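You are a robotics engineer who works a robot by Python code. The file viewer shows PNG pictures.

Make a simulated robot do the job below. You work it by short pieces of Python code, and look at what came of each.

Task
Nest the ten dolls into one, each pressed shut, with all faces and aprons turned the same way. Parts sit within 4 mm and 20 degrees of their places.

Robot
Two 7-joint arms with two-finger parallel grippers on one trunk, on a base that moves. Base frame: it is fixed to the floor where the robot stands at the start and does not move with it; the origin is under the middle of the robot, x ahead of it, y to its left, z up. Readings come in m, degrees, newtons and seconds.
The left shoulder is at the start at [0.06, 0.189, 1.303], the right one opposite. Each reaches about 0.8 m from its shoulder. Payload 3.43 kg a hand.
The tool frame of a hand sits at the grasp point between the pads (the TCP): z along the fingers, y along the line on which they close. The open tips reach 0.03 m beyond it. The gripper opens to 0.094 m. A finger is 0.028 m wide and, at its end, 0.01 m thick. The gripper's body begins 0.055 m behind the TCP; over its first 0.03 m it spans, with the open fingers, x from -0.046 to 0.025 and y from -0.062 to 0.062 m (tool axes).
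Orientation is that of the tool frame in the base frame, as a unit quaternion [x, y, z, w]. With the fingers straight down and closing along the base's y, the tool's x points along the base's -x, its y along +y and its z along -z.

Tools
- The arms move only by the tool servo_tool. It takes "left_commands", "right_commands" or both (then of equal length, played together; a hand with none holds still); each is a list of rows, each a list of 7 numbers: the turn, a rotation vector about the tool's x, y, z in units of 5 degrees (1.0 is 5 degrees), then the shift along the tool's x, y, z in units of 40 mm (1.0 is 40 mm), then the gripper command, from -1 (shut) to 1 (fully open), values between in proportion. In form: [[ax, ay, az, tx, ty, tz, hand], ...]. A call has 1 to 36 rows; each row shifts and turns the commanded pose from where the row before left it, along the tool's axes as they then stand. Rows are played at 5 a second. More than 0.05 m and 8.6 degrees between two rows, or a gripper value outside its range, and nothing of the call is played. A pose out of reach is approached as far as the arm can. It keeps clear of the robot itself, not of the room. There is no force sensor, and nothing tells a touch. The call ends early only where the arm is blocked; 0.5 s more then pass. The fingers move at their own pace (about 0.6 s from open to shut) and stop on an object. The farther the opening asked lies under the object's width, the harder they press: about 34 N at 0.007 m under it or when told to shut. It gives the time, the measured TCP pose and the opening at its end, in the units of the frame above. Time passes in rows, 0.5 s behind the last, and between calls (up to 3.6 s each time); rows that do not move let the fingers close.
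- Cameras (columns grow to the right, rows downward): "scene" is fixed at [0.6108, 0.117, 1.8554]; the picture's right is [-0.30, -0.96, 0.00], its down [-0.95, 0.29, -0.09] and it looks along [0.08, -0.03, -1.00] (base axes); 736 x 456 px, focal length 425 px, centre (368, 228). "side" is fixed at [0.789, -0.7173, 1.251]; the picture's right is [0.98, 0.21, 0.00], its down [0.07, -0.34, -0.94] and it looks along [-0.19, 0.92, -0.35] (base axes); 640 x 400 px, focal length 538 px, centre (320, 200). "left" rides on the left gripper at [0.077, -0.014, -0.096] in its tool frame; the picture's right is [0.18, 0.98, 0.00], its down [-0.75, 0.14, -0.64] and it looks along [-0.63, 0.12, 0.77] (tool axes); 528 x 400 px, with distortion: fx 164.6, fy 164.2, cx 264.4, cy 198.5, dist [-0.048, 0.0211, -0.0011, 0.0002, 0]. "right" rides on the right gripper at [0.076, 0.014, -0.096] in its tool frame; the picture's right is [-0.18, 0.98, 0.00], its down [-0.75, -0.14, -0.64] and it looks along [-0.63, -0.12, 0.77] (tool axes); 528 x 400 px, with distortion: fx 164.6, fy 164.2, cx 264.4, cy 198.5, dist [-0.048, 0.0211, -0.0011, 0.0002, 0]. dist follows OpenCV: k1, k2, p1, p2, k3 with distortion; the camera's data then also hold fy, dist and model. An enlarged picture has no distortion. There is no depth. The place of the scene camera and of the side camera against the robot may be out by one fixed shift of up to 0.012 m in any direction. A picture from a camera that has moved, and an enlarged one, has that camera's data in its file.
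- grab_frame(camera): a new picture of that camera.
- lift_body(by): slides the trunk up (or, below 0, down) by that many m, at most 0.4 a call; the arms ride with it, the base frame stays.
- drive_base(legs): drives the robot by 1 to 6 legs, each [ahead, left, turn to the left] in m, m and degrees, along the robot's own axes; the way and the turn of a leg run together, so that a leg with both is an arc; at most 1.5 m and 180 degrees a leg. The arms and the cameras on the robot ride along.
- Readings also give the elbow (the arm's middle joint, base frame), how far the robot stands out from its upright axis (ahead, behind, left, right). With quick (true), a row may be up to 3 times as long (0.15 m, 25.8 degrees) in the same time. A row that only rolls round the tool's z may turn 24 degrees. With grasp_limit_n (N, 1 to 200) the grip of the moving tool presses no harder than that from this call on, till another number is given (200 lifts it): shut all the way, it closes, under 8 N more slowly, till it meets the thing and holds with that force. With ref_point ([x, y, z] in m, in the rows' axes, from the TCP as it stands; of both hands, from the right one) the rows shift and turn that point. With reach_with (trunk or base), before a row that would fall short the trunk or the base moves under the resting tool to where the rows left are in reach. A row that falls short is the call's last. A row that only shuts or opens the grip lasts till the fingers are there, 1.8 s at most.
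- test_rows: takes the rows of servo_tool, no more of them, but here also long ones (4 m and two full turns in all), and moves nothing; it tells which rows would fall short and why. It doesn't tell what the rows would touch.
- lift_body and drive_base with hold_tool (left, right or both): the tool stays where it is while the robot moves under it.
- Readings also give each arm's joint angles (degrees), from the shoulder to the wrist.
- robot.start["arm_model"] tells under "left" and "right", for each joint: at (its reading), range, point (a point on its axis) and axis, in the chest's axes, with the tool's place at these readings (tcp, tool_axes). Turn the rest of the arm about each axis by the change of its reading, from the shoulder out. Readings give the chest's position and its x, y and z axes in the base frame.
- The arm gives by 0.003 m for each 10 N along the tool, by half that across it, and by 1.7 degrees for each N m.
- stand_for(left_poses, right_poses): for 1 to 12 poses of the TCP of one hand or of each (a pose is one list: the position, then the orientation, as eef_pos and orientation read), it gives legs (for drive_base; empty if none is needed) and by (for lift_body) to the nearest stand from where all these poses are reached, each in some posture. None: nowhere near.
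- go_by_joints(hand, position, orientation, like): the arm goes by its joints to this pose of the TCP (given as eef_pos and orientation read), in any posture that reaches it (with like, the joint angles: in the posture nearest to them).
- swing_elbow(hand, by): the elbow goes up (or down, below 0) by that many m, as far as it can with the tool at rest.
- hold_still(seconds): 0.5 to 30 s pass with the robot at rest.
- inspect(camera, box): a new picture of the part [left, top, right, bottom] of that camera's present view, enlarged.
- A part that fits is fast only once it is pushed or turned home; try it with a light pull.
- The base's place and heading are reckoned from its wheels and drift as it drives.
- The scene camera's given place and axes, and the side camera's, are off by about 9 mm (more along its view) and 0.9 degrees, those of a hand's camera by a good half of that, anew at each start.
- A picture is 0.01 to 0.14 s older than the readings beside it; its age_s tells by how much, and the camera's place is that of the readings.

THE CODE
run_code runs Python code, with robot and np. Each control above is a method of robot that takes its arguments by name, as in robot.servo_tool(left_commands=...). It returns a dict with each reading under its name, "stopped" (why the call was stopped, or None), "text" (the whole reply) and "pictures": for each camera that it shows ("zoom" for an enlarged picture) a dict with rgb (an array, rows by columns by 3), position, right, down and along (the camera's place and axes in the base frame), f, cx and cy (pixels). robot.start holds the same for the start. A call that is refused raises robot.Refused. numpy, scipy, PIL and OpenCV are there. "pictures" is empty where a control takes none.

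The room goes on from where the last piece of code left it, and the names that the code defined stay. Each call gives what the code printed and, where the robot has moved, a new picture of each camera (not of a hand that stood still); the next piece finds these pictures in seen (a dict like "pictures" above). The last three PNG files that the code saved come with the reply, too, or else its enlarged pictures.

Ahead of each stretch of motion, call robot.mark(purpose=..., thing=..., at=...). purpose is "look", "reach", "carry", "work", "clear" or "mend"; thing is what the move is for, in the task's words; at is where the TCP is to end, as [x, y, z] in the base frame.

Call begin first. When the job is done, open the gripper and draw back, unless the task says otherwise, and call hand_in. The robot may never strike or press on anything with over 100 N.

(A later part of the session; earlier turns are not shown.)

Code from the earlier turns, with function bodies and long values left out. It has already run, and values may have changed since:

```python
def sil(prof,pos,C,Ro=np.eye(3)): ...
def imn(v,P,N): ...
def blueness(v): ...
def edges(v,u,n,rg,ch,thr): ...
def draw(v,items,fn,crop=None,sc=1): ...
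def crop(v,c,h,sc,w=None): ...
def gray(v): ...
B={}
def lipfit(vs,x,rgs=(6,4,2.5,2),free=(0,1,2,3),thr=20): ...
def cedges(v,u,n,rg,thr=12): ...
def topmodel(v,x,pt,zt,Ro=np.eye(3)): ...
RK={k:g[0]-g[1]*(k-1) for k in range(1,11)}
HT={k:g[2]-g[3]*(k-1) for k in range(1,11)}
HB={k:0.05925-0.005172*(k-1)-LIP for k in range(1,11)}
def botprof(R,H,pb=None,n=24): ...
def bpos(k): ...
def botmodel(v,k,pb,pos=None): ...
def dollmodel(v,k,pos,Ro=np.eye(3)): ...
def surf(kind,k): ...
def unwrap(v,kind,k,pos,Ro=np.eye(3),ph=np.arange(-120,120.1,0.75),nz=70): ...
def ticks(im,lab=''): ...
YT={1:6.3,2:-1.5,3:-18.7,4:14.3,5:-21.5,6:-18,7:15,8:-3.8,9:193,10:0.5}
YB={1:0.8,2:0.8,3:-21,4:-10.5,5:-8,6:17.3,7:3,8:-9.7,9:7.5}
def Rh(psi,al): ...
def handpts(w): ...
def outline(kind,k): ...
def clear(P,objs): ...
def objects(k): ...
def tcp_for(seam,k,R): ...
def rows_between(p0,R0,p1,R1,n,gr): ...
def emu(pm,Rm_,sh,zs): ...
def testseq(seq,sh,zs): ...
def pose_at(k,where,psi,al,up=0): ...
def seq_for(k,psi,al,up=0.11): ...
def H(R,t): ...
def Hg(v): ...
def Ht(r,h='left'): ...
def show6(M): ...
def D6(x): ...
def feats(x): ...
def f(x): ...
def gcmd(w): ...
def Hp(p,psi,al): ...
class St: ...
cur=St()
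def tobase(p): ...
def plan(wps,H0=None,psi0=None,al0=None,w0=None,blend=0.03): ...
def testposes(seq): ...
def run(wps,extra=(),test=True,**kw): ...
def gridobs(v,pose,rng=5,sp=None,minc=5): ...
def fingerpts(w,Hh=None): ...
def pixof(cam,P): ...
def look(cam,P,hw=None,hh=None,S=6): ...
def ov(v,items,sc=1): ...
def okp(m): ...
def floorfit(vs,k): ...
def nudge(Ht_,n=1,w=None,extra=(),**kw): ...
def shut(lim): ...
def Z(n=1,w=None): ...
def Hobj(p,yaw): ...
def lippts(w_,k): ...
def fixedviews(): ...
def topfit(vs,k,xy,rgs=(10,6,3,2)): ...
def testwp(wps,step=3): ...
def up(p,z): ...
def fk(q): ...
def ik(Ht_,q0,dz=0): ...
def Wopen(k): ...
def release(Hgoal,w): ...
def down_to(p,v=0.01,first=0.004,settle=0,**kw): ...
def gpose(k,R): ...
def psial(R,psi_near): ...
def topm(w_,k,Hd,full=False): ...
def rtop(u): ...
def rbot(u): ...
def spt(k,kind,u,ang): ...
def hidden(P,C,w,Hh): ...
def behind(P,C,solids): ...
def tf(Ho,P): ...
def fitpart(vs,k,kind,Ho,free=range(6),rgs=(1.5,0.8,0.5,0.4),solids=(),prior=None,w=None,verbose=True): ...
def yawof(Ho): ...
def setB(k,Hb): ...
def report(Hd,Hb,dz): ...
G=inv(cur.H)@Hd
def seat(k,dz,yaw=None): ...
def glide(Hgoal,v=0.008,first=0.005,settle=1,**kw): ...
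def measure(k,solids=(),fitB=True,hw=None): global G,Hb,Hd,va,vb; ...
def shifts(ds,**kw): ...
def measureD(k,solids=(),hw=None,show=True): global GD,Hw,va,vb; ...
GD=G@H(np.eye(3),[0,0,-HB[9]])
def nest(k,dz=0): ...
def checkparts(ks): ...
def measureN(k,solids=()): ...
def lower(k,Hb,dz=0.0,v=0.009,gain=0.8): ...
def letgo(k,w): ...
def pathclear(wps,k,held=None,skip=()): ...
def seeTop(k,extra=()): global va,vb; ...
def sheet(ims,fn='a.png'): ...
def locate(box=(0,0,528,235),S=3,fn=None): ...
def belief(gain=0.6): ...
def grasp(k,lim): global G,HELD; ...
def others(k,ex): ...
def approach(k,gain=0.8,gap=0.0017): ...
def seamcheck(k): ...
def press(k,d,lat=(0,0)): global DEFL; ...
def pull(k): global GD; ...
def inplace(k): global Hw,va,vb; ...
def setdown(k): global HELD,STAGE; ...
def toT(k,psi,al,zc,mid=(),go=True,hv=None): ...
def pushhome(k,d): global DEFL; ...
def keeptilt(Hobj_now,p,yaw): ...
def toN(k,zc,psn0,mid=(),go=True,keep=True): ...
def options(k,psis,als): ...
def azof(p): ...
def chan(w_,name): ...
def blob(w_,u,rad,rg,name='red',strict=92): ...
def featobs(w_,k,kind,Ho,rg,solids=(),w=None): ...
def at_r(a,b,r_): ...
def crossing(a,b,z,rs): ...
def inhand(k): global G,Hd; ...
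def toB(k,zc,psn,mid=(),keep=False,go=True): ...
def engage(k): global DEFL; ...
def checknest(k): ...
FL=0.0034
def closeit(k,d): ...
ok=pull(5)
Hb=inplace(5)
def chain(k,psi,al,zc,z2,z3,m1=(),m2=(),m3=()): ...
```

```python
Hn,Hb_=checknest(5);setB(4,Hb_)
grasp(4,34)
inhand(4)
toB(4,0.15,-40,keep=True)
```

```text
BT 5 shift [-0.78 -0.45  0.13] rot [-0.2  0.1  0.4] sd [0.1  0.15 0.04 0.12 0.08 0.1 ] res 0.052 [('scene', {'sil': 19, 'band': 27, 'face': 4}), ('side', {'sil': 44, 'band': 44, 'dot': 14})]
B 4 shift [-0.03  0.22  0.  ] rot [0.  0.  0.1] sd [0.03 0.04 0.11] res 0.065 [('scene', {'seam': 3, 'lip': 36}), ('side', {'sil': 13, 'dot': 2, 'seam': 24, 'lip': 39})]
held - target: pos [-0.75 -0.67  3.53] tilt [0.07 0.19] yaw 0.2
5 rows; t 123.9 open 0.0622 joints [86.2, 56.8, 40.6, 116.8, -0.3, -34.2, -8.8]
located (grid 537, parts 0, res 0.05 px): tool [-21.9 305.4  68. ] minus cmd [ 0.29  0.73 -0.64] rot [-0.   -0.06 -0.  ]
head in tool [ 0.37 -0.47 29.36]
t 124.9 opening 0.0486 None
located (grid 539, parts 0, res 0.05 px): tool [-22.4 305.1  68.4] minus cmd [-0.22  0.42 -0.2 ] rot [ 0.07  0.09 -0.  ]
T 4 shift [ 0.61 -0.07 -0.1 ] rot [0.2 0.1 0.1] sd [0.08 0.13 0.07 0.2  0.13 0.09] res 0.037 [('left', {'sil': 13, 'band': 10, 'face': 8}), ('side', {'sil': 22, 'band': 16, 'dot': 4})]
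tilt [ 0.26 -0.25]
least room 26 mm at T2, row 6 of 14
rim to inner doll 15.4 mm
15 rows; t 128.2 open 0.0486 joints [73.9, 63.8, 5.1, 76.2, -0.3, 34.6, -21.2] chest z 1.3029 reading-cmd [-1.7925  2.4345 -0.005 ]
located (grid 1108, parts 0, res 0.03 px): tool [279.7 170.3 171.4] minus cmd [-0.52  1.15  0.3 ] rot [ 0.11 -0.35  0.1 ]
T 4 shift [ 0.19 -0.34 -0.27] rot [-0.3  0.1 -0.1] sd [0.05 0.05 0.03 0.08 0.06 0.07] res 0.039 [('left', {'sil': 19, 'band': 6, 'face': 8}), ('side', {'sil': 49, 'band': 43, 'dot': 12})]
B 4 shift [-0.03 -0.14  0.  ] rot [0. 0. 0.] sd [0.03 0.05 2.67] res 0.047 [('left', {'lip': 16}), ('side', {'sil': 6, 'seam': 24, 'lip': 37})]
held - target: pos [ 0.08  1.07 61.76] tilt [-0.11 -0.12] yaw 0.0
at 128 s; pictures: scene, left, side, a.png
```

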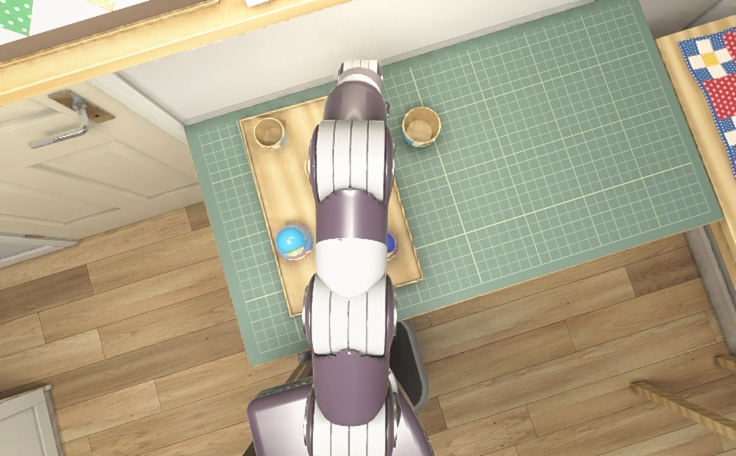

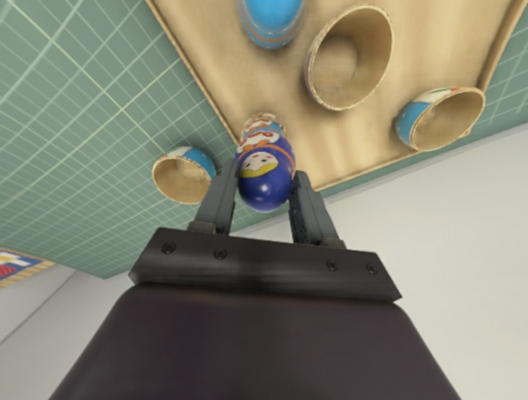

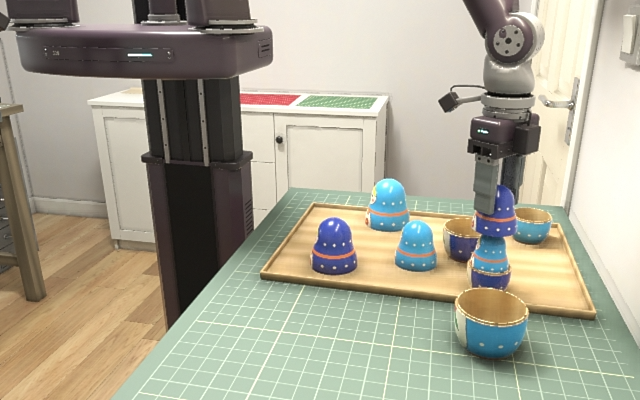

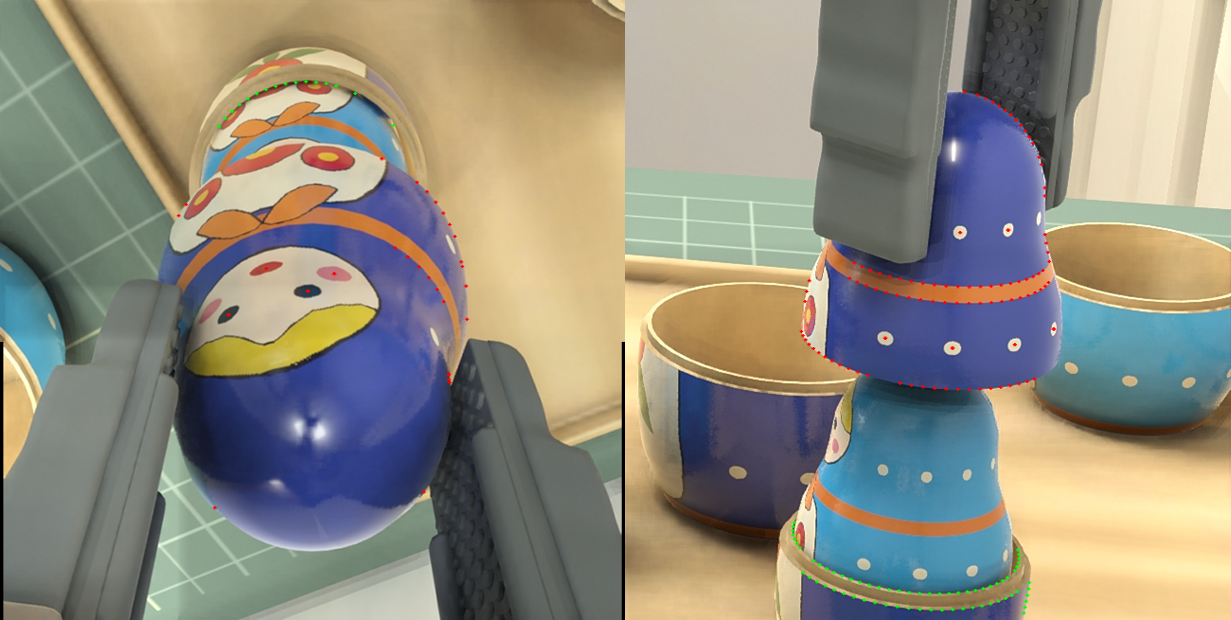

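```python
gap=closeit(4,0.006)
```

```text
7 rows; t 130.0 open 0.0486 joints [73.7, 72.6, 5.7, 69.5, -0.3, 32.0, -21.0]
located (grid 592, parts 0, res 0.03 px): tool [280.8 168.8 114. ] minus cmd [ 1.27 -0.71  0.1 ] rot [0.02 0.03 0.03]
T 4 shift [ 0.09 -0.05  0.  ] rot [-0.  -0.1 -0.1] sd [0.05 0.05 0.03 0.08 0.06 0.09] res 0.04 [('left', {'sil': 23, 'band': 5, 'face': 8}), ('side', {'sil': 59, 'band': 44, 'dot': 10})]
B 4 shift [-0.   0.1  0. ] rot [0.  0.  0.1] sd [0.05 0.06 0.15] res 0.026 [('side', {'sil': 15, 'dot': 2, 'seam': 23})]
held - target: pos [ 1.17 -0.5   4.3 ] tilt [-0.15 -0.12] yaw -0.1
3 rows; t 130.8 open 0.0486 joints [73.7, 72.9, 5.8, 69.3, -0.3, 31.8, -21.0]
located (grid 577, parts 0, res 0.03 px): tool [279.9 168.9 111.4] minus cmd [-0.26 -0.13  1.05] rot [ 0.01  0.01 -0.01]
T 4 shift [-0.16  0.04  0.02] rot [ 0.1  0.  -0.1] sd [0.04 0.05 0.04 0.09 0.06 0.07] res 0.044 [('left', {'sil': 25, 'band': 4, 'face': 8}), ('side', {'sil': 57, 'band': 44, 'dot': 10})]
B 4 shift [0.05 0.01 0.  ] rot [ 0.   0.  -0.1] sd [0.05 0.06 0.15] res 0.026 [('side', {'sil': 17, 'dot': 2, 'seam': 22})]
held - target: pos [ 0.09 -0.42  1.77] tilt [-0.14 -0.27] yaw -0.1
gap 0.001770325864661089 off [-0.0001  0.0004]
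3 rows; t 131.6 open 0.0486 joints [73.8, 73.7, 5.7, 68.4, -0.2, 31.9, -21.2]
located (grid 566, parts 0, res 0.03 px): tool [279.8 169.4 109.4] minus cmd [0.   0.18 5.76] rot [-0.14 -0.2  -0.  ]
deflection 5.8 mm
T 4 shift [-0.13  0.27  0.02] rot [0.4 0.3 0. ] sd [0.06 0.08 0.04 0.1  0.08 0.08] res 0.057 [('left', {'sil': 21, 'band': 6, 'face': 8}), ('side', {'sil': 29, 'band': 43, 'dot': 10})]
B 4 shift [ 0.19 -0.67  0.  ] rot [ 0.   0.  -0.5] sd [0.09 0.1  0.22] res 0.028 [('side', {'sil': 13, 'dot': 2})]
held - target: pos [-0.06  0.85 -0.21] tilt [-0.04 -0.56] yaw 0.3
at 132 s; pictures: scene, left, side, a.png
```

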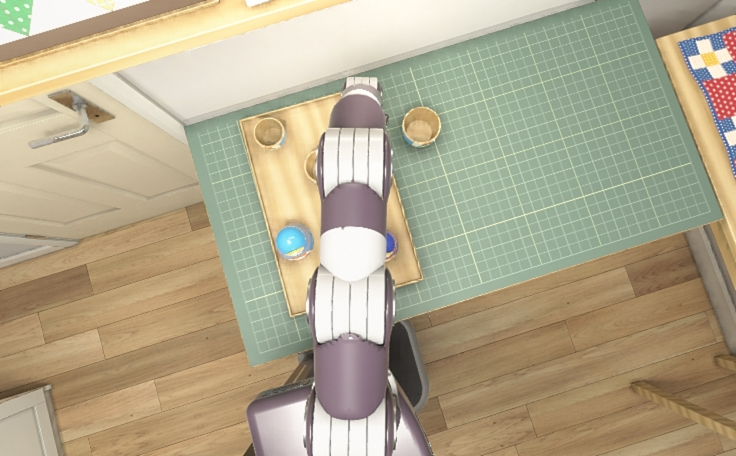

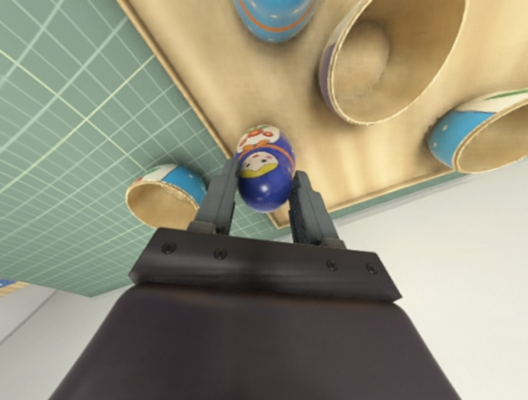

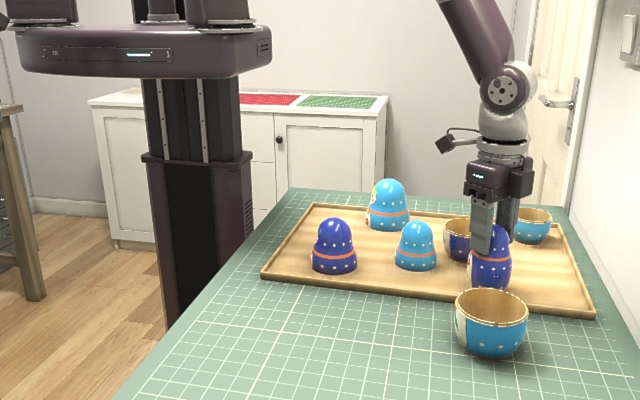

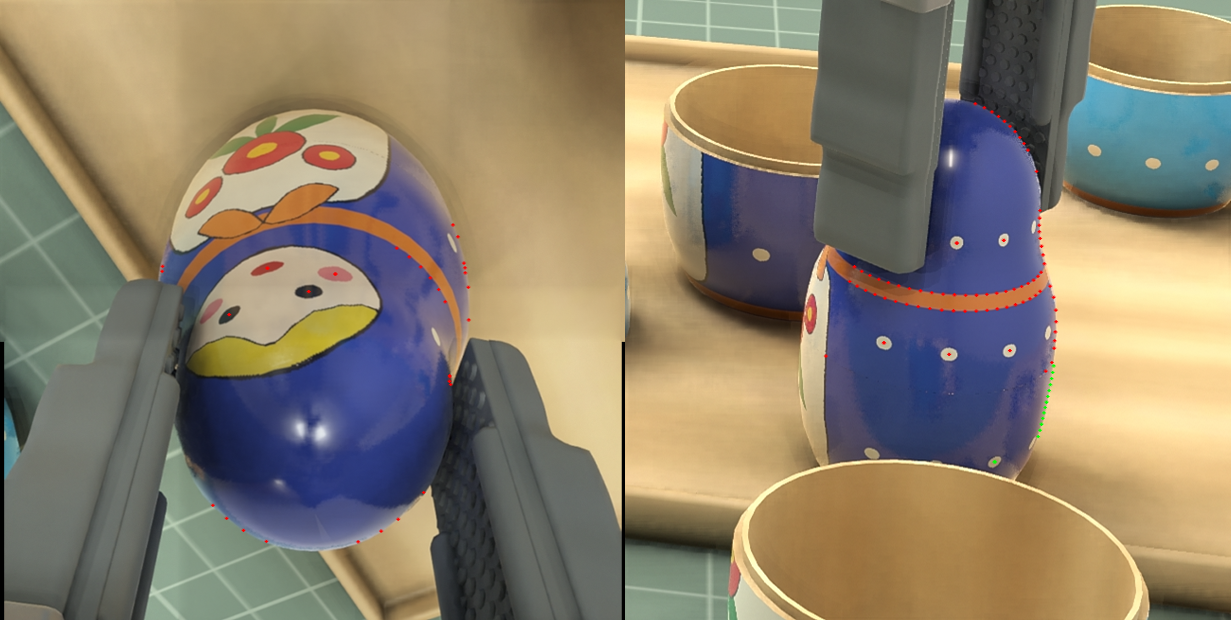

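```python
ok=pull(4)
if ok:
    wps=toN(4,0.18,-50,go=False);tn=keeptilt(Hw,bpos(3)+[0,0,FL],YB[3])
    t=robot.test_rows(left_commands=plan(wps+[dict(p=tn[:3,3],v=0.013,R=tn[:3,:3])])[0])['text'];print(t)
    if 'every row' in t: Hb=toN(4,0.18,-50)
```

```text
3 rows; t 132.6 open 0.0486 joints [73.8, 70.2, 6.2, 71.3, -0.3, 32.1, -21.1]
located (grid 682, parts 0, res 0.03 px): tool [279.2 170.1 125.8] minus cmd [-0.62  0.7  -0.63] rot [0.13 0.2  0.01]
BT 4 shift [ 0.1  -0.34  0.06] rot [-0.2 -0.1 -0.1] sd [0.05 0.11 0.04 0.08 0.04 0.07] res 0.05 [('left', {'sil': 22, 'band': 5, 'face': 8}), ('side', {'sil': 49, 'band': 44, 'dot': 16})]
B 4 shift [ 0.    0.   -0.18] rot [0. 0. 0.] sd [0.03] res 0.064 [('left', {'sil': 2}), ('side', {'sil': 19, 'dot': 6})]
base above tray 16.0 features 27
least room 19 mm at B2, row 5 of 10
every row is in reach
least room 19 mm at B2, row 5 of 10
11 rows; t 135.2 open 0.0486 joints [98.1, 80.1, -2.2, 50.0, 0.1, 52.2, -56.1] chest z 1.3045 reading-cmd [ 0.8573  1.1597 -0.8356]
located (grid 472, parts 0, res 0.03 px): tool [367.  380.9 165.7] minus cmd [ 1.17  1.09 -0.48] rot [-0.18  0.45 -0.18]
BT 4 shift [ 0.08 -0.58 -0.32] rot [-0.6  0.1  0.1] sd [0.05 0.12 0.04 0.09 0.04 0.08] res 0.046 [('left', {'sil': 8, 'band': 6, 'face': 4}), ('side', {'sil': 53, 'band': 46, 'dot': 18})]
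B 3 shift [-0.03  0.16  0.  ] rot [ 0.   0.  -0.5] sd [0.02 0.02 0.05] res 0.049 [('left', {'sil': 2, 'seam': 4, 'lip': 30}), ('side', {'sil': 23, 'dot': 6, 'seam': 25, 'lip': 47})]
held - target: pos [ 0.47  0.   52.37] tilt [0.51 0.34] yaw 0.4
at 135 s; pictures: scene, left, side, a.png
```

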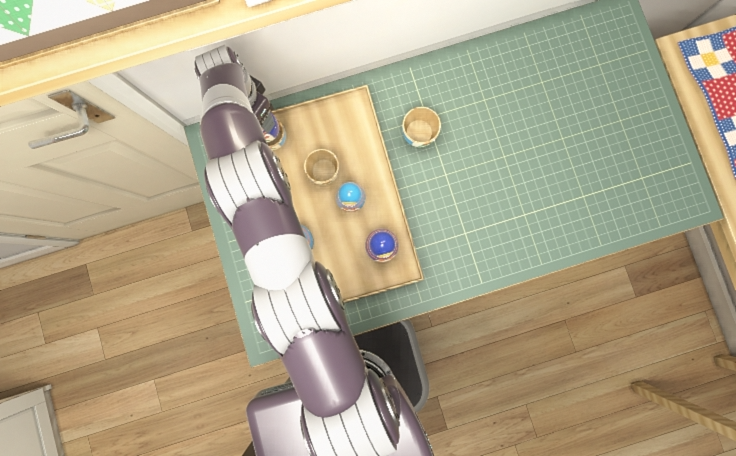

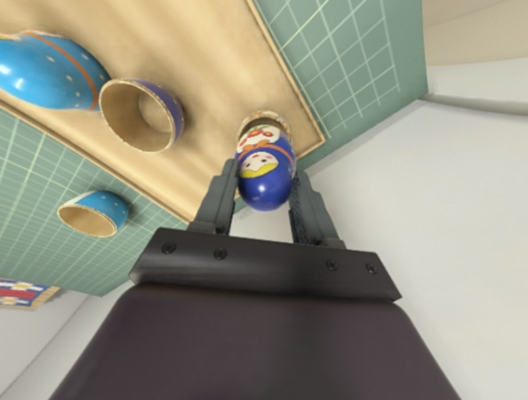

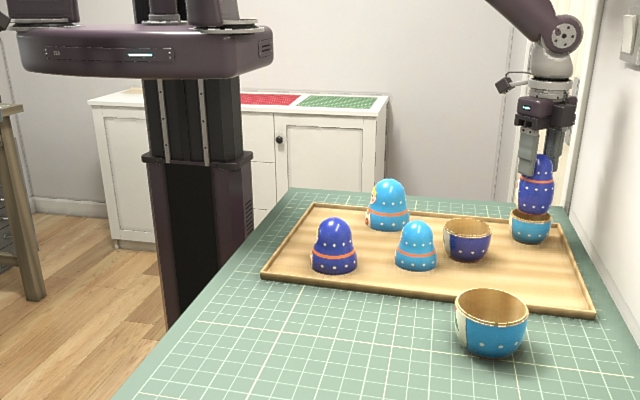

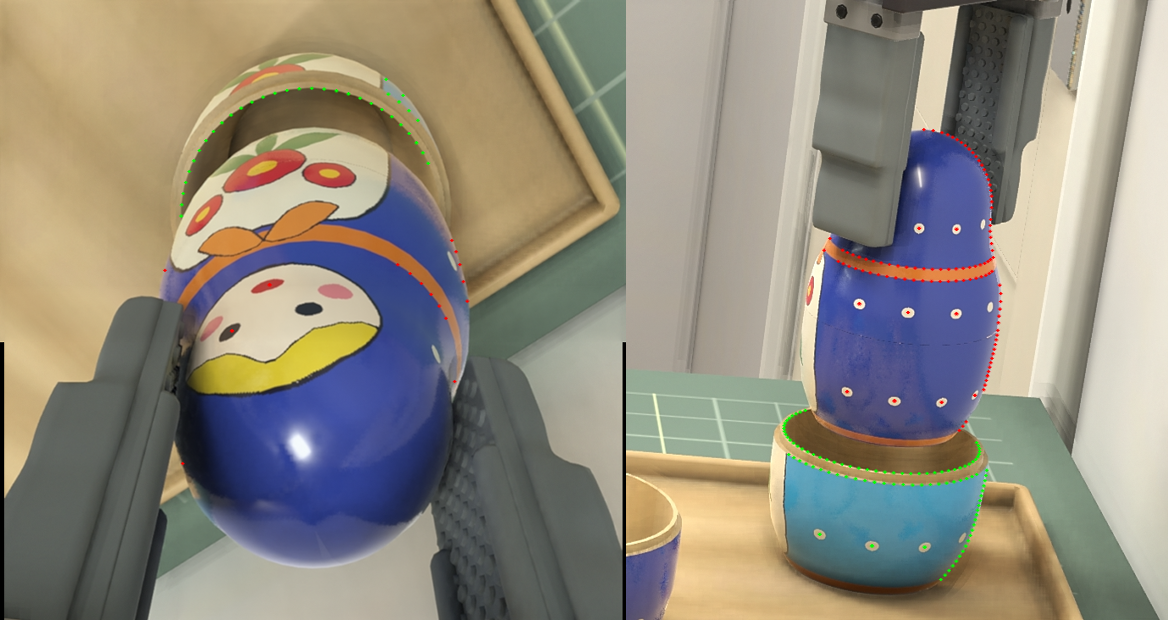

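```python
r=lower(4,Hb,v=0.013,dz=-0.0002);locate();Hb=inplace(4)
options(3,(-20,-10,0,10,20),(0,))
for psi,al in [(0,0),(10,0),(0,2),(-5,3)]:
    print(psi,al,testwp(chain(3,psi,al,0.175,0.16,0.19),2))
```

```text
6 rows; t 136.7 open 0.0486 joints [98.1, 88.8, -2.5, 42.8, 0.4, 50.8, -56.2]
located (grid 217, parts 0, res 0.03 px): tool [365.8 380.1 113.4] minus cmd [-0.63 -0.63  0.3 ] rot [-0.14 -0.29  0.02]
BT 4 shift [-0.08  0.7   0.  ] rot [ 0. -0. -0.] sd [0.03 0.05 0.08] res 0.054 [('left', {'sil': 6, 'band': 7}), ('side', {'sil': 31, 'band': 46, 'dot': 12})]
B 3 shift [ 0.01 -0.04  0.  ] rot [ 0.   0.  -0.1] sd [0.02 0.03 0.06] res 0.054 [('left', {'sil': 1, 'seam': 5, 'lip': 24}), ('side', {'sil': 23, 'dot': 6, 'seam': 25, 'lip': 36})]
held - target: pos [-0.3  -0.29  0.1 ] tilt [0.22 0.48] yaw 0.4
3 tilt 0 -20:14/78/99  -10:21/80/99  0:28/84/99  10:35/88/99  20:41/94/99
0 0 (17, 'every row is in reach')
10 0 (17, 'every row is in reach')
0 2 (17, 'every row is in reach')
-5 3 (16, 'every row is in reach')
at 137 s; pictures: scene, left, side, a.png
```

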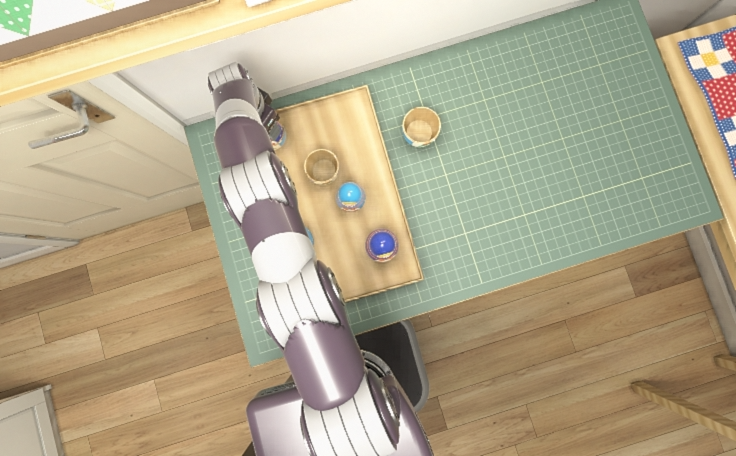

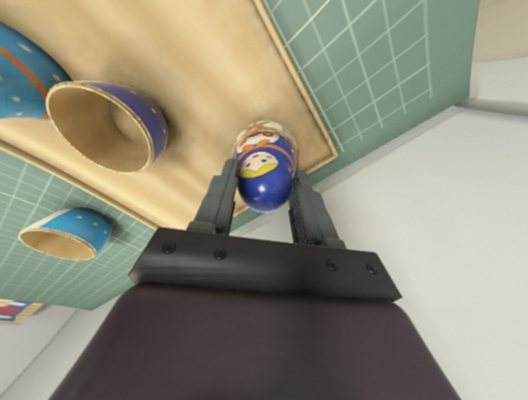

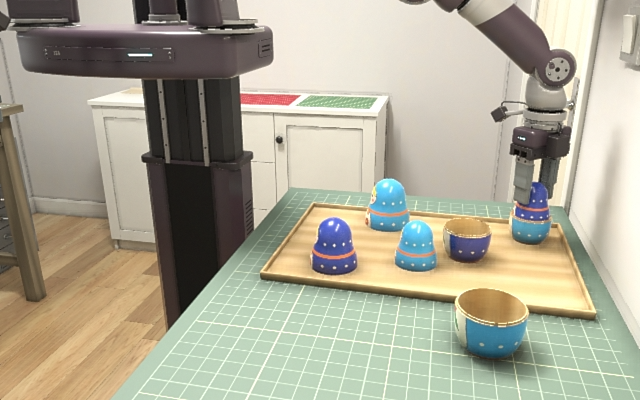

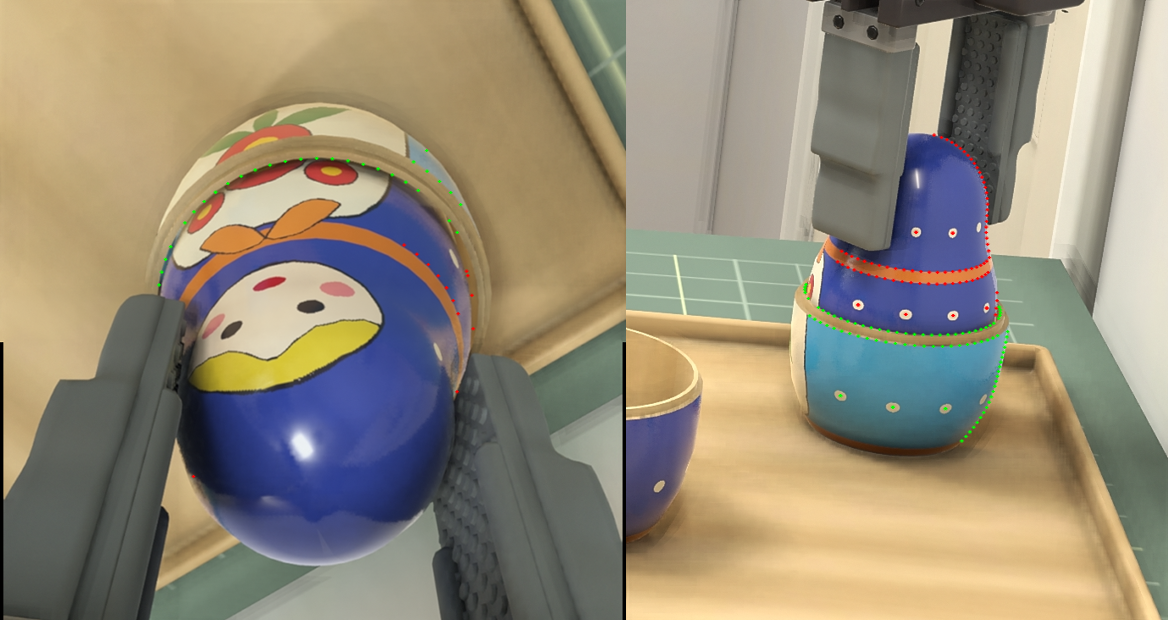

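```python
setdown(4)
toT(3,-8,0,0.175)
Hn,Hb_=checknest(4);setB(3,Hb_)
```

```text
t 137.3 opening 0.0695
least room 37 mm at B2, row 13 of 13
room to the set doll 9.3 mm
14 rows; t 140.6 open 0.0695 joints [78.4, 53.3, 21.5, 97.3, -1.8, 7.7, 7.8] chest z 1.304 reading-cmd [ 0.2676 -1.5491  0.7539]
located (grid 642, parts 0, res 0.04 px): tool [167.3 238.2 119. ] minus cmd [ 0.07 -2.11  0.38] rot [ 0.26 -0.16  0.29]
T 3 shift [0.04 0.04 0.  ] rot [0.  0.  0.5] sd [0.03 0.03 0.08] res 0.051 [('left', {'sil': 29, 'band': 8, 'face': 4}), ('side', {'sil': 62, 'band': 49, 'dot': 16})]
BT 4 shift [0.01 0.   0.01] rot [0.  0.  0.5] sd [0.03 0.02 0.08] res 0.052 [('side', {'sil': 47, 'band': 46, 'dot': 14})]
BT 4 shift [-0.38 -1.79  0.04] rot [-0.8  0.2  0.5] sd [0.08 0.16 0.05 0.13 0.06 0.08] res 0.045 [('scene', {'sil': 22, 'band': 29, 'dot': 4, 'face': 6}), ('side', {'sil': 47, 'band': 46, 'dot': 14})]
B 3 shift [-0.03 -0.21  0.  ] rot [0. 0. 0.] sd [0.02 0.02 0.07] res 0.052 [('scene', {'sil': 11, 'seam': 13, 'lip': 40}), ('side', {'sil': 26, 'dot': 6, 'seam': 27, 'lip': 39})]
held - target: pos [-0.34 -1.58  3.44] tilt [0.18 0.76] yaw 0.5
at 141 s; pictures: scene, left, side, a.png
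```

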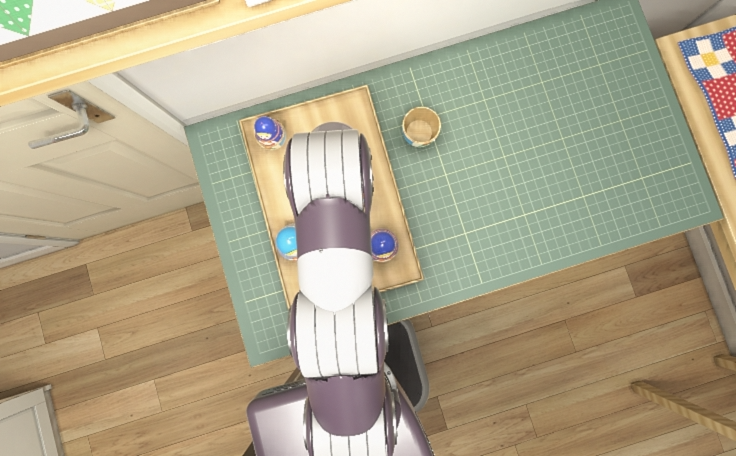

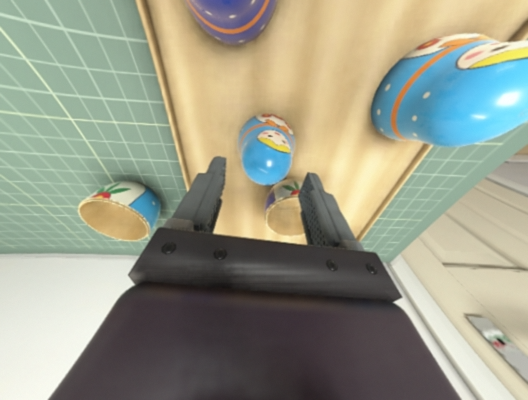

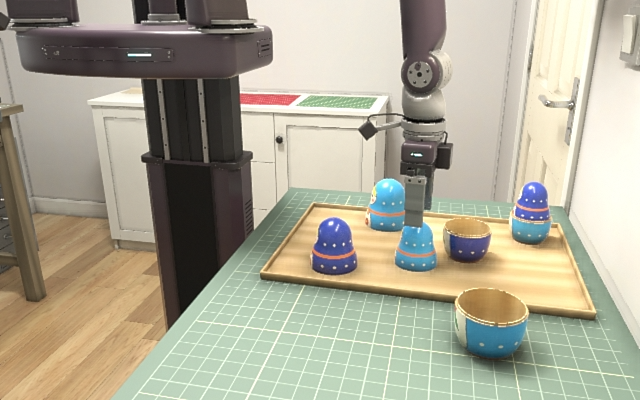

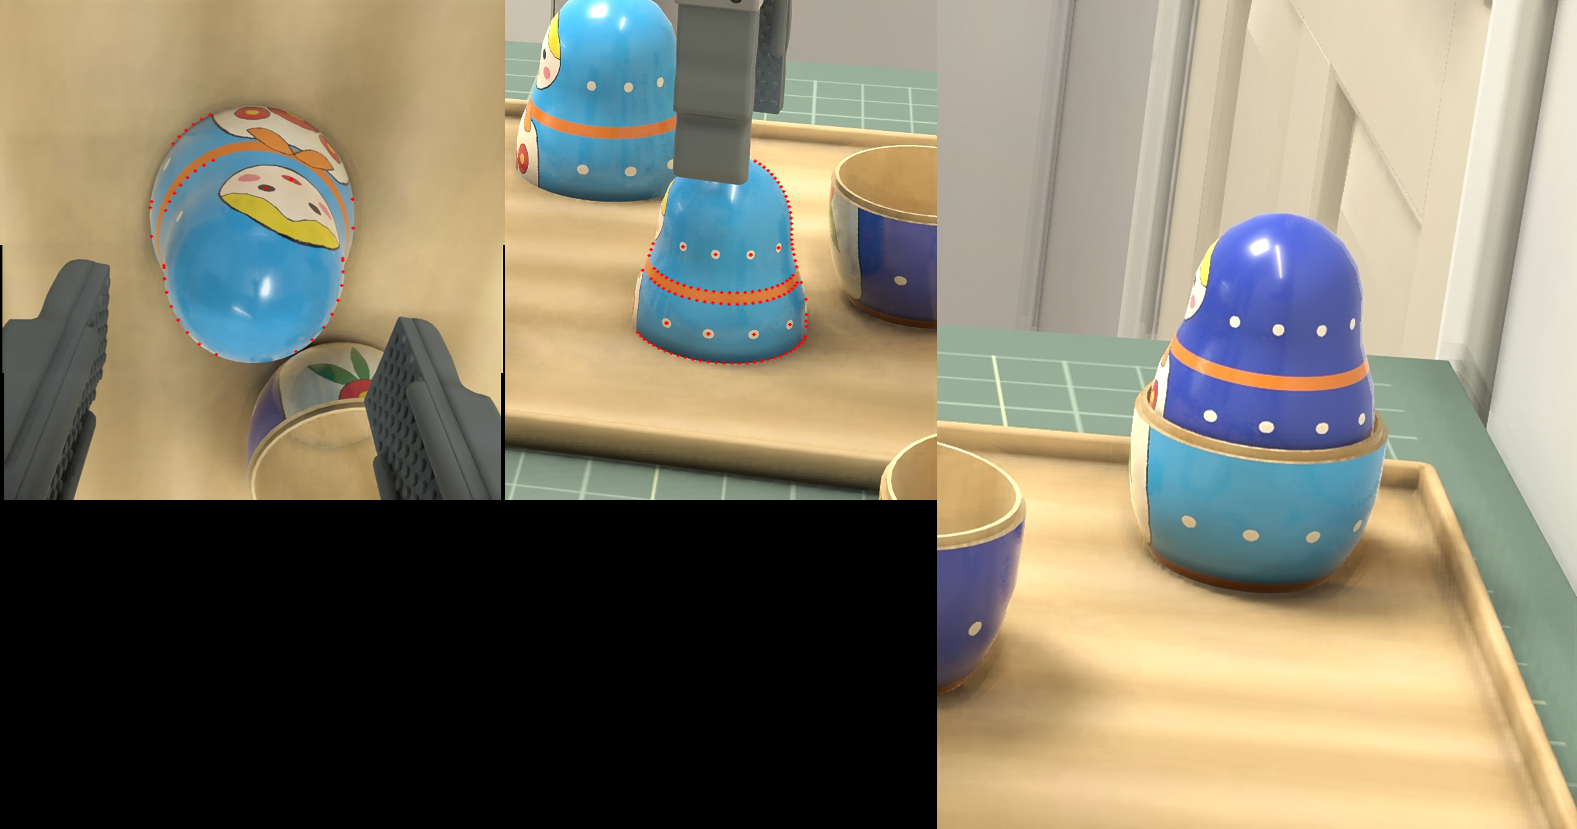

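```python
grasp(3,34)
inhand(3)
wps=toB(3,0.165,-10,keep=True,go=False);tb=keeptilt(cur.H@G,bpos(3)+[0,0,HB[3]],YB[3])
t=robot.test_rows(left_commands=plan(wps+[dict(p=tb[:3,3]-[0,0,0.007],v=0.013,R=tb[:3,:3])])[0])['text'];print(t)
if 'every row' in t: toB(3,0.165,-10,keep=True)
```

```text
5 rows; t 142.0 open 0.0695 joints [78.7, 61.3, 22.4, 91.0, -2.6, 5.2, 8.2]
located (grid 364, parts 0, res 0.03 px): tool [167.6 240.1  72.3] minus cmd [ 0.33  0.8  -0.54] rot [ 0.01  0.06 -0.  ]
head in tool [ 0.33 -0.   29.46]
t 143.1 opening 0.054 None
located (grid 365, parts 0, res 0.04 px): tool [167.5 239.7  72.4] minus cmd [ 0.32  0.38 -0.43] rot [ 0.09  0.17 -0.05]
T 3 shift [ 0.25 -0.01 -0.09] rot [ 0.1 -0.1 -0.1] sd [0.04 0.06 0.04 0.08 0.05 0.08] res 0.031 [('left', {'sil': 15, 'band': 6, 'face': 4}), ('side', {'sil': 61, 'band': 49, 'dot': 12})]
tilt [ 0.05 -0.17]
least room 17 mm at B2, row 2 of 12
rim to inner doll 13.8 mm
every row is in reach
least room 17 mm at B2, row 2 of 12
rim to inner doll 13.8 mm
13 rows; t 145.9 open 0.0537 joints [98.0, 75.9, -0.5, 52.1, -0.3, 52.5, -15.4] chest z 1.3051 reading-cmd [-0.5786  2.4744 -1.2983]
located (grid 313, parts 0, res 0.03 px): tool [366.5 380.8 187.3] minus cmd [ 0.13  1.18 -1.94] rot [-0.03 -0.01  0.1 ]
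T 3 shift [-0.04 -0.01 -0.02] rot [ 0.   0.1 -0.1] sd [0.05 0.07 0.04 0.09 0.06 0.09] res 0.062 [('left', {'sil': 22, 'band': 6, 'face': 6}), ('side', {'sil': 63, 'band': 46, 'dot': 8})]
B 3 shift [0.09 0.09 0.  ] rot [ 0.   0.  -0.2] sd [0.02 0.03 0.07] res 0.051 [('left', {'sil': 6, 'seam': 6, 'lip': 27}), ('side', {'sil': 16, 'dot': 2, 'seam': 25, 'lip': 37})]
held - target: pos [ 0.01  1.05 68.26] tilt [ 0.13 -0.18] yaw 0.1
at 146 s; pictures: scene, left, side, a.png
```

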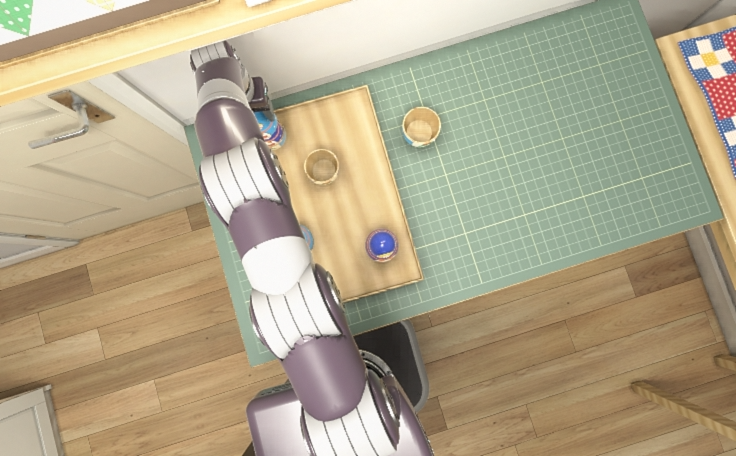

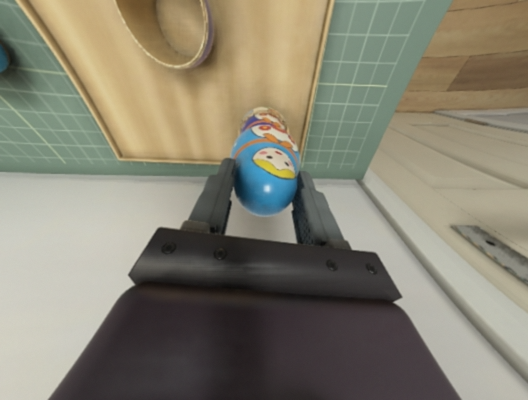

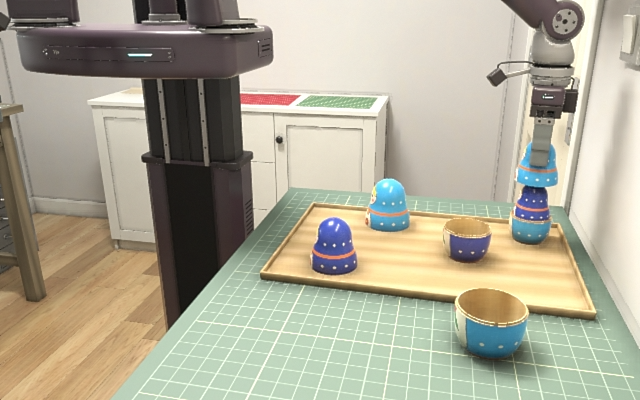

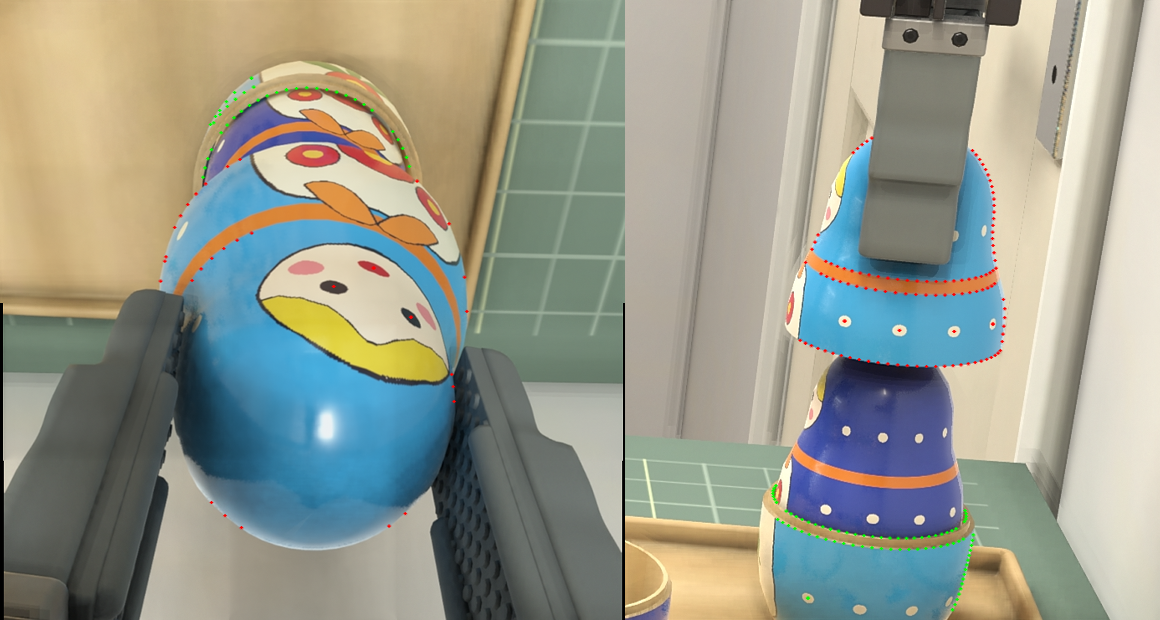

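```python
gap=closeit(3,0.0065)
```

```text
7 rows; t 147.5 open 0.0537 joints [97.8, 86.3, -1.0, 43.7, -0.3, 50.9, -15.2]
located (grid 210, parts 0, res 0.05 px): tool [366.  379.3 124. ] minus cmd [-0.59 -0.75  0.82] rot [-0.02  0.07 -0.  ]
T 3 shift [ 0.03 -0.09  0.63] rot [-0.4  0.   0.1] sd [0.06 0.06 0.06 0.11 0.08 0.11] res 0.072 [('left', {'sil': 20, 'face': 4}), ('side', {'sil': 64, 'band': 46, 'dot': 10})]
B 3 shift [-0.07 -0.12  0.  ] rot [0.  0.  0.1] sd [0.04 0.06 0.09] res 0.072 [('left', {'sil': 10, 'seam': 1}), ('side', {'sil': 21, 'dot': 6, 'seam': 25, 'lip': 19})]
held - target: pos [-0.53 -0.39  5.65] tilt [0.23 0.25] yaw 0.1
6 rows; t 148.9 open 0.0537 joints [97.9, 89.4, -2.2, 40.2, -0.2, 52.7, -15.3]
located (grid 201, parts 0, res 0.04 px): tool [367.  379.8 118.8] minus cmd [0.72 0.37 6.98] rot [-0.08 -0.03  0.  ]
deflection 7.0 mm
T 3 shift [-0.3  -0.02 -0.67] rot [ 0.2  0.1 -0. ] sd [0.06 0.07 0.05 0.11 0.06 0.11] res 0.049 [('left', {'sil': 16, 'band': 6}), ('side', {'sil': 35, 'band': 46, 'dot': 8})]
B 3 shift [ 0.21 -0.25  0.  ] rot [ 0.   0.  -0.1] sd [0.05 0.06 0.1 ] res 0.045 [('left', {'sil': 9}), ('side', {'sil': 24, 'dot': 6})]
held - target: pos [ 0.01  0.21 -0.19] tilt [0.25 0.09] yaw 0.2
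at 149 s; pictures: scene, left, side, a.png
```

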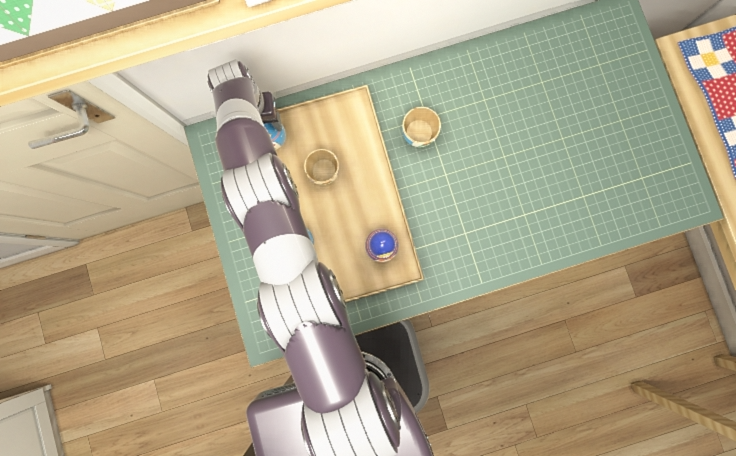

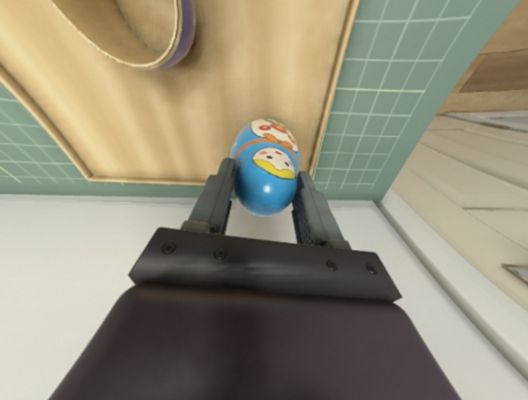

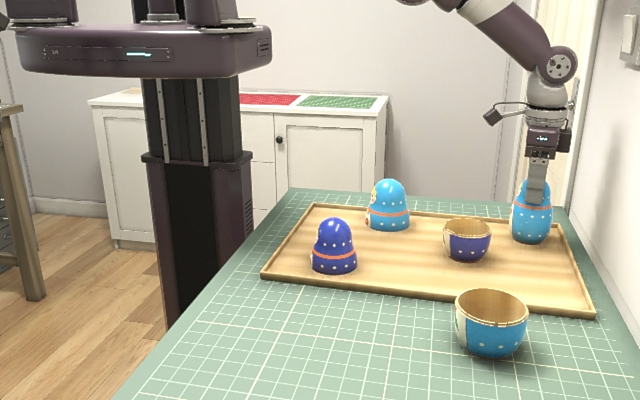

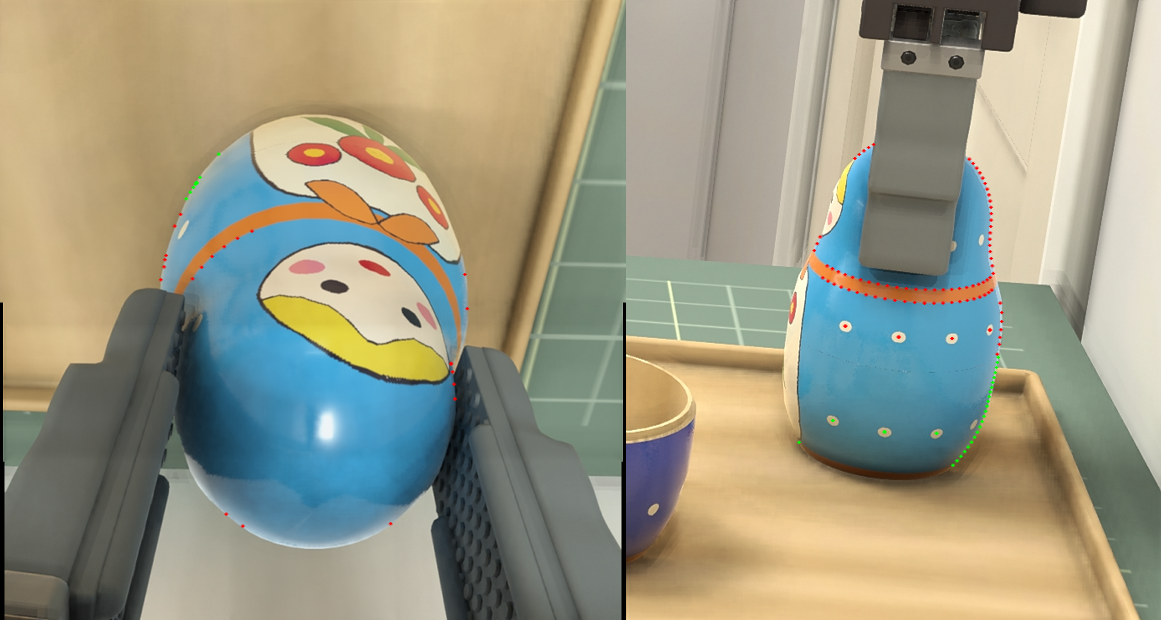

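```python
def rimroom(k,wps):
    Hs=plan(wps)[1];an=np.linspace(0,6.28,48);pr=surf('B',k)[::6];P=np.array([[r_*np.cos(t),r_*np.sin(t),z_] for r_,z_ in pr[:,:2] for t in an]+[[r_*np.cos(t),r_*np.sin(t),0] for r_ in np.linspace(0,pr[0,0],6) for t in an]);best=9
    for Hh,H2 in zip(Hs[:-1],Hs[1:]):
        for f_ in (0.25,0.5,0.75,1):
            Q=tf(Hh@GD,P)*(1-f_)+f_*tf(H2@GD,P)-B[k-1][:3];best=min(best,np.hypot(np.hypot(Q[:,0],Q[:,1])-RK[k-1]+0.002,np.maximum(Q[:,2],0)).min())
    print('room to rim %.1f mm'%(best*1000));return best
ok=pull(3)
if ok:
    wps=toN(3,0.195,12,go=False);tn=keeptilt(Hw,bpos(2)+[0,0,FL],YB[2])
    t=robot.test_rows(left_commands=plan(wps+[dict(p=tn[:3,3],v=0.013,R=tn[:3,:3])])[0])['text'];print(t)
    if 'every row' in t and rimroom(3,wps)>0.007: Hb=toN(3,0.195,12)
```

```text
3 rows; t 150.0 open 0.0537 joints [97.8, 84.2, -0.6, 45.1, -0.3, 51.2, -15.2]
located (grid 221, parts 0, res 0.04 px): tool [367.3 379.4 136.2] minus cmd [ 0.27 -0.34  0.31] rot [0.08 0.04 0.  ]
BT 3 shift [ 0.14 -0.29 -0.02] rot [-0.1  0.1 -0.1] sd [0.05 0.08 0.04 0.06 0.04 0.07] res 0.057 [('left', {'sil': 29, 'band': 6, 'face': 6}), ('side', {'sil': 57, 'band': 46, 'dot': 16})]
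B 3 shift [ 0.    0.   -0.07] rot [0. 0. 0.] sd [0.03] res 0.054 [('left', {'sil': 12}), ('side', {'sil': 22, 'dot': 8})]
base above tray 17.0 features 42
least room 9000 mm at None, row 0 of 9
every row is in reach
room to rim 12.8 mm
least room 9000 mm at None, row 0 of 9
10 rows; t 152.6 open 0.0537 joints [86.8, 51.6, 15.5, 86.7, -0.6, 26.1, 18.4] chest z 1.3041 reading-cmd [-1.1582 -0.0032 -0.4076]
located (grid 481, parts 0, res 0.03 px): tool [251.  284.  180.6] minus cmd [ 0.54 -0.07 -0.24] rot [ 0.07 -0.23 -0.21]
BT 3 shift [-0.36  0.08  0.09] rot [ 0.2  0.2 -0.1] sd [0.06 0.07 0.04 0.06 0.04 0.09] res 0.057 [('left', {'sil': 29, 'band': 6, 'face': 6}), ('side', {'sil': 39, 'band': 40, 'dot': 12, 'face': 2})]
B 2 shift [0.01 0.07 0.  ] rot [ 0.   0.  -0.6] sd [0.02 0.04 0.05] res 0.048 [('left', {'lip': 22}), ('side', {'sil': 20, 'dot': 6, 'seam': 22, 'lip': 48})]
held - target: pos [ 0.63  0.09 58.27] tilt [0.25 0.06] yaw 0.2
at 153 s; pictures: scene, left, side, a.png
```

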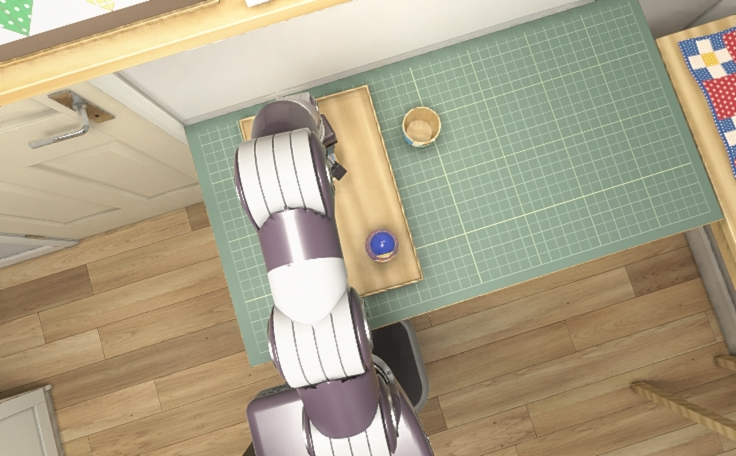

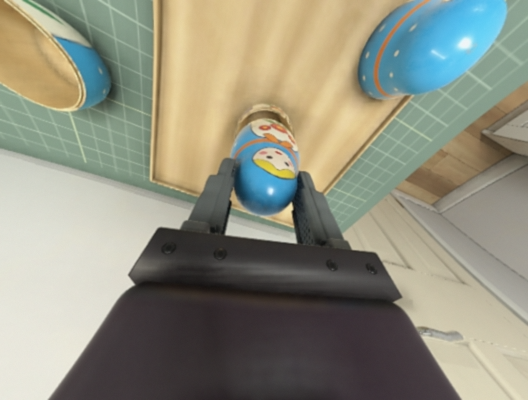

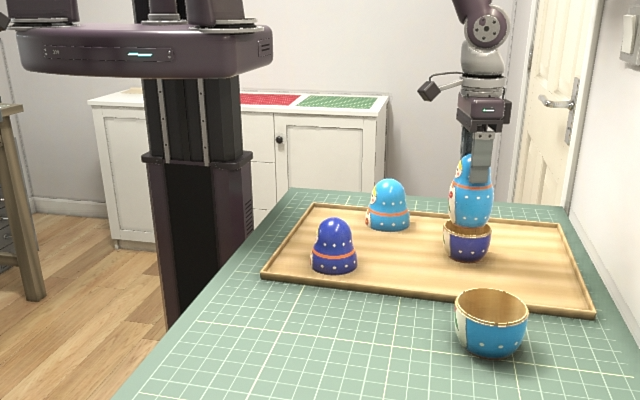

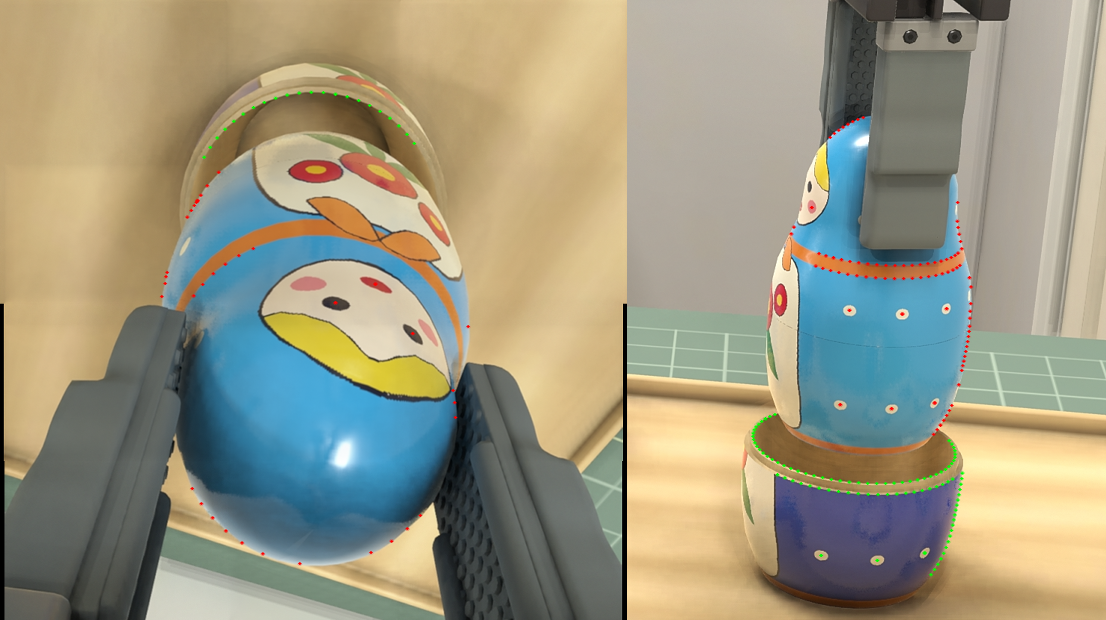

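```python
r=lower(3,Hb,v=0.014,dz=-0.0002);locate();Hb=inplace(3)
for psi,al in [(0,0),(10,0)]:
    print(psi,al,testwp(chain(2,psi,al,0.19,0.17,0.205),2))
print(testwp(chain(1,0,0,0.2,0.19,0.2),2))
```

```text
6 rows; t 154.5 open 0.0537 joints [86.9, 60.2, 16.9, 80.9, -0.4, 21.9, 18.0]
located (grid 374, parts 0, res 0.03 px): tool [249.2 284.3 122.6] minus cmd [-1.19  0.41  0.47] rot [-0.1  -0.03 -0.04]
BT 3 shift [ 0.06 -0.03  0.  ] rot [-0.  -0.  -0.3] sd [0.03 0.03 0.08] res 0.051 [('left', {'sil': 13, 'band': 6, 'face': 8}), ('side', {'sil': 22, 'band': 40, 'dot': 6})]
B 2 shift [ 0.05 -0.06  0.  ] rot [ 0.  0. -0.] sd [0.03 0.04 0.06] res 0.063 [('left', {'seam': 2, 'lip': 20}), ('side', {'sil': 19, 'dot': 6, 'seam': 22, 'lip': 38})]
held - target: pos [-1.11  0.22  0.27] tilt [0.21 0.16] yaw -0.1
0 0 (17, 'every row is in reach')
10 0 (17, 'every row is in reach')
(14, 'every row is in reach')
at 155 s; pictures: scene, left, side, a.png
```

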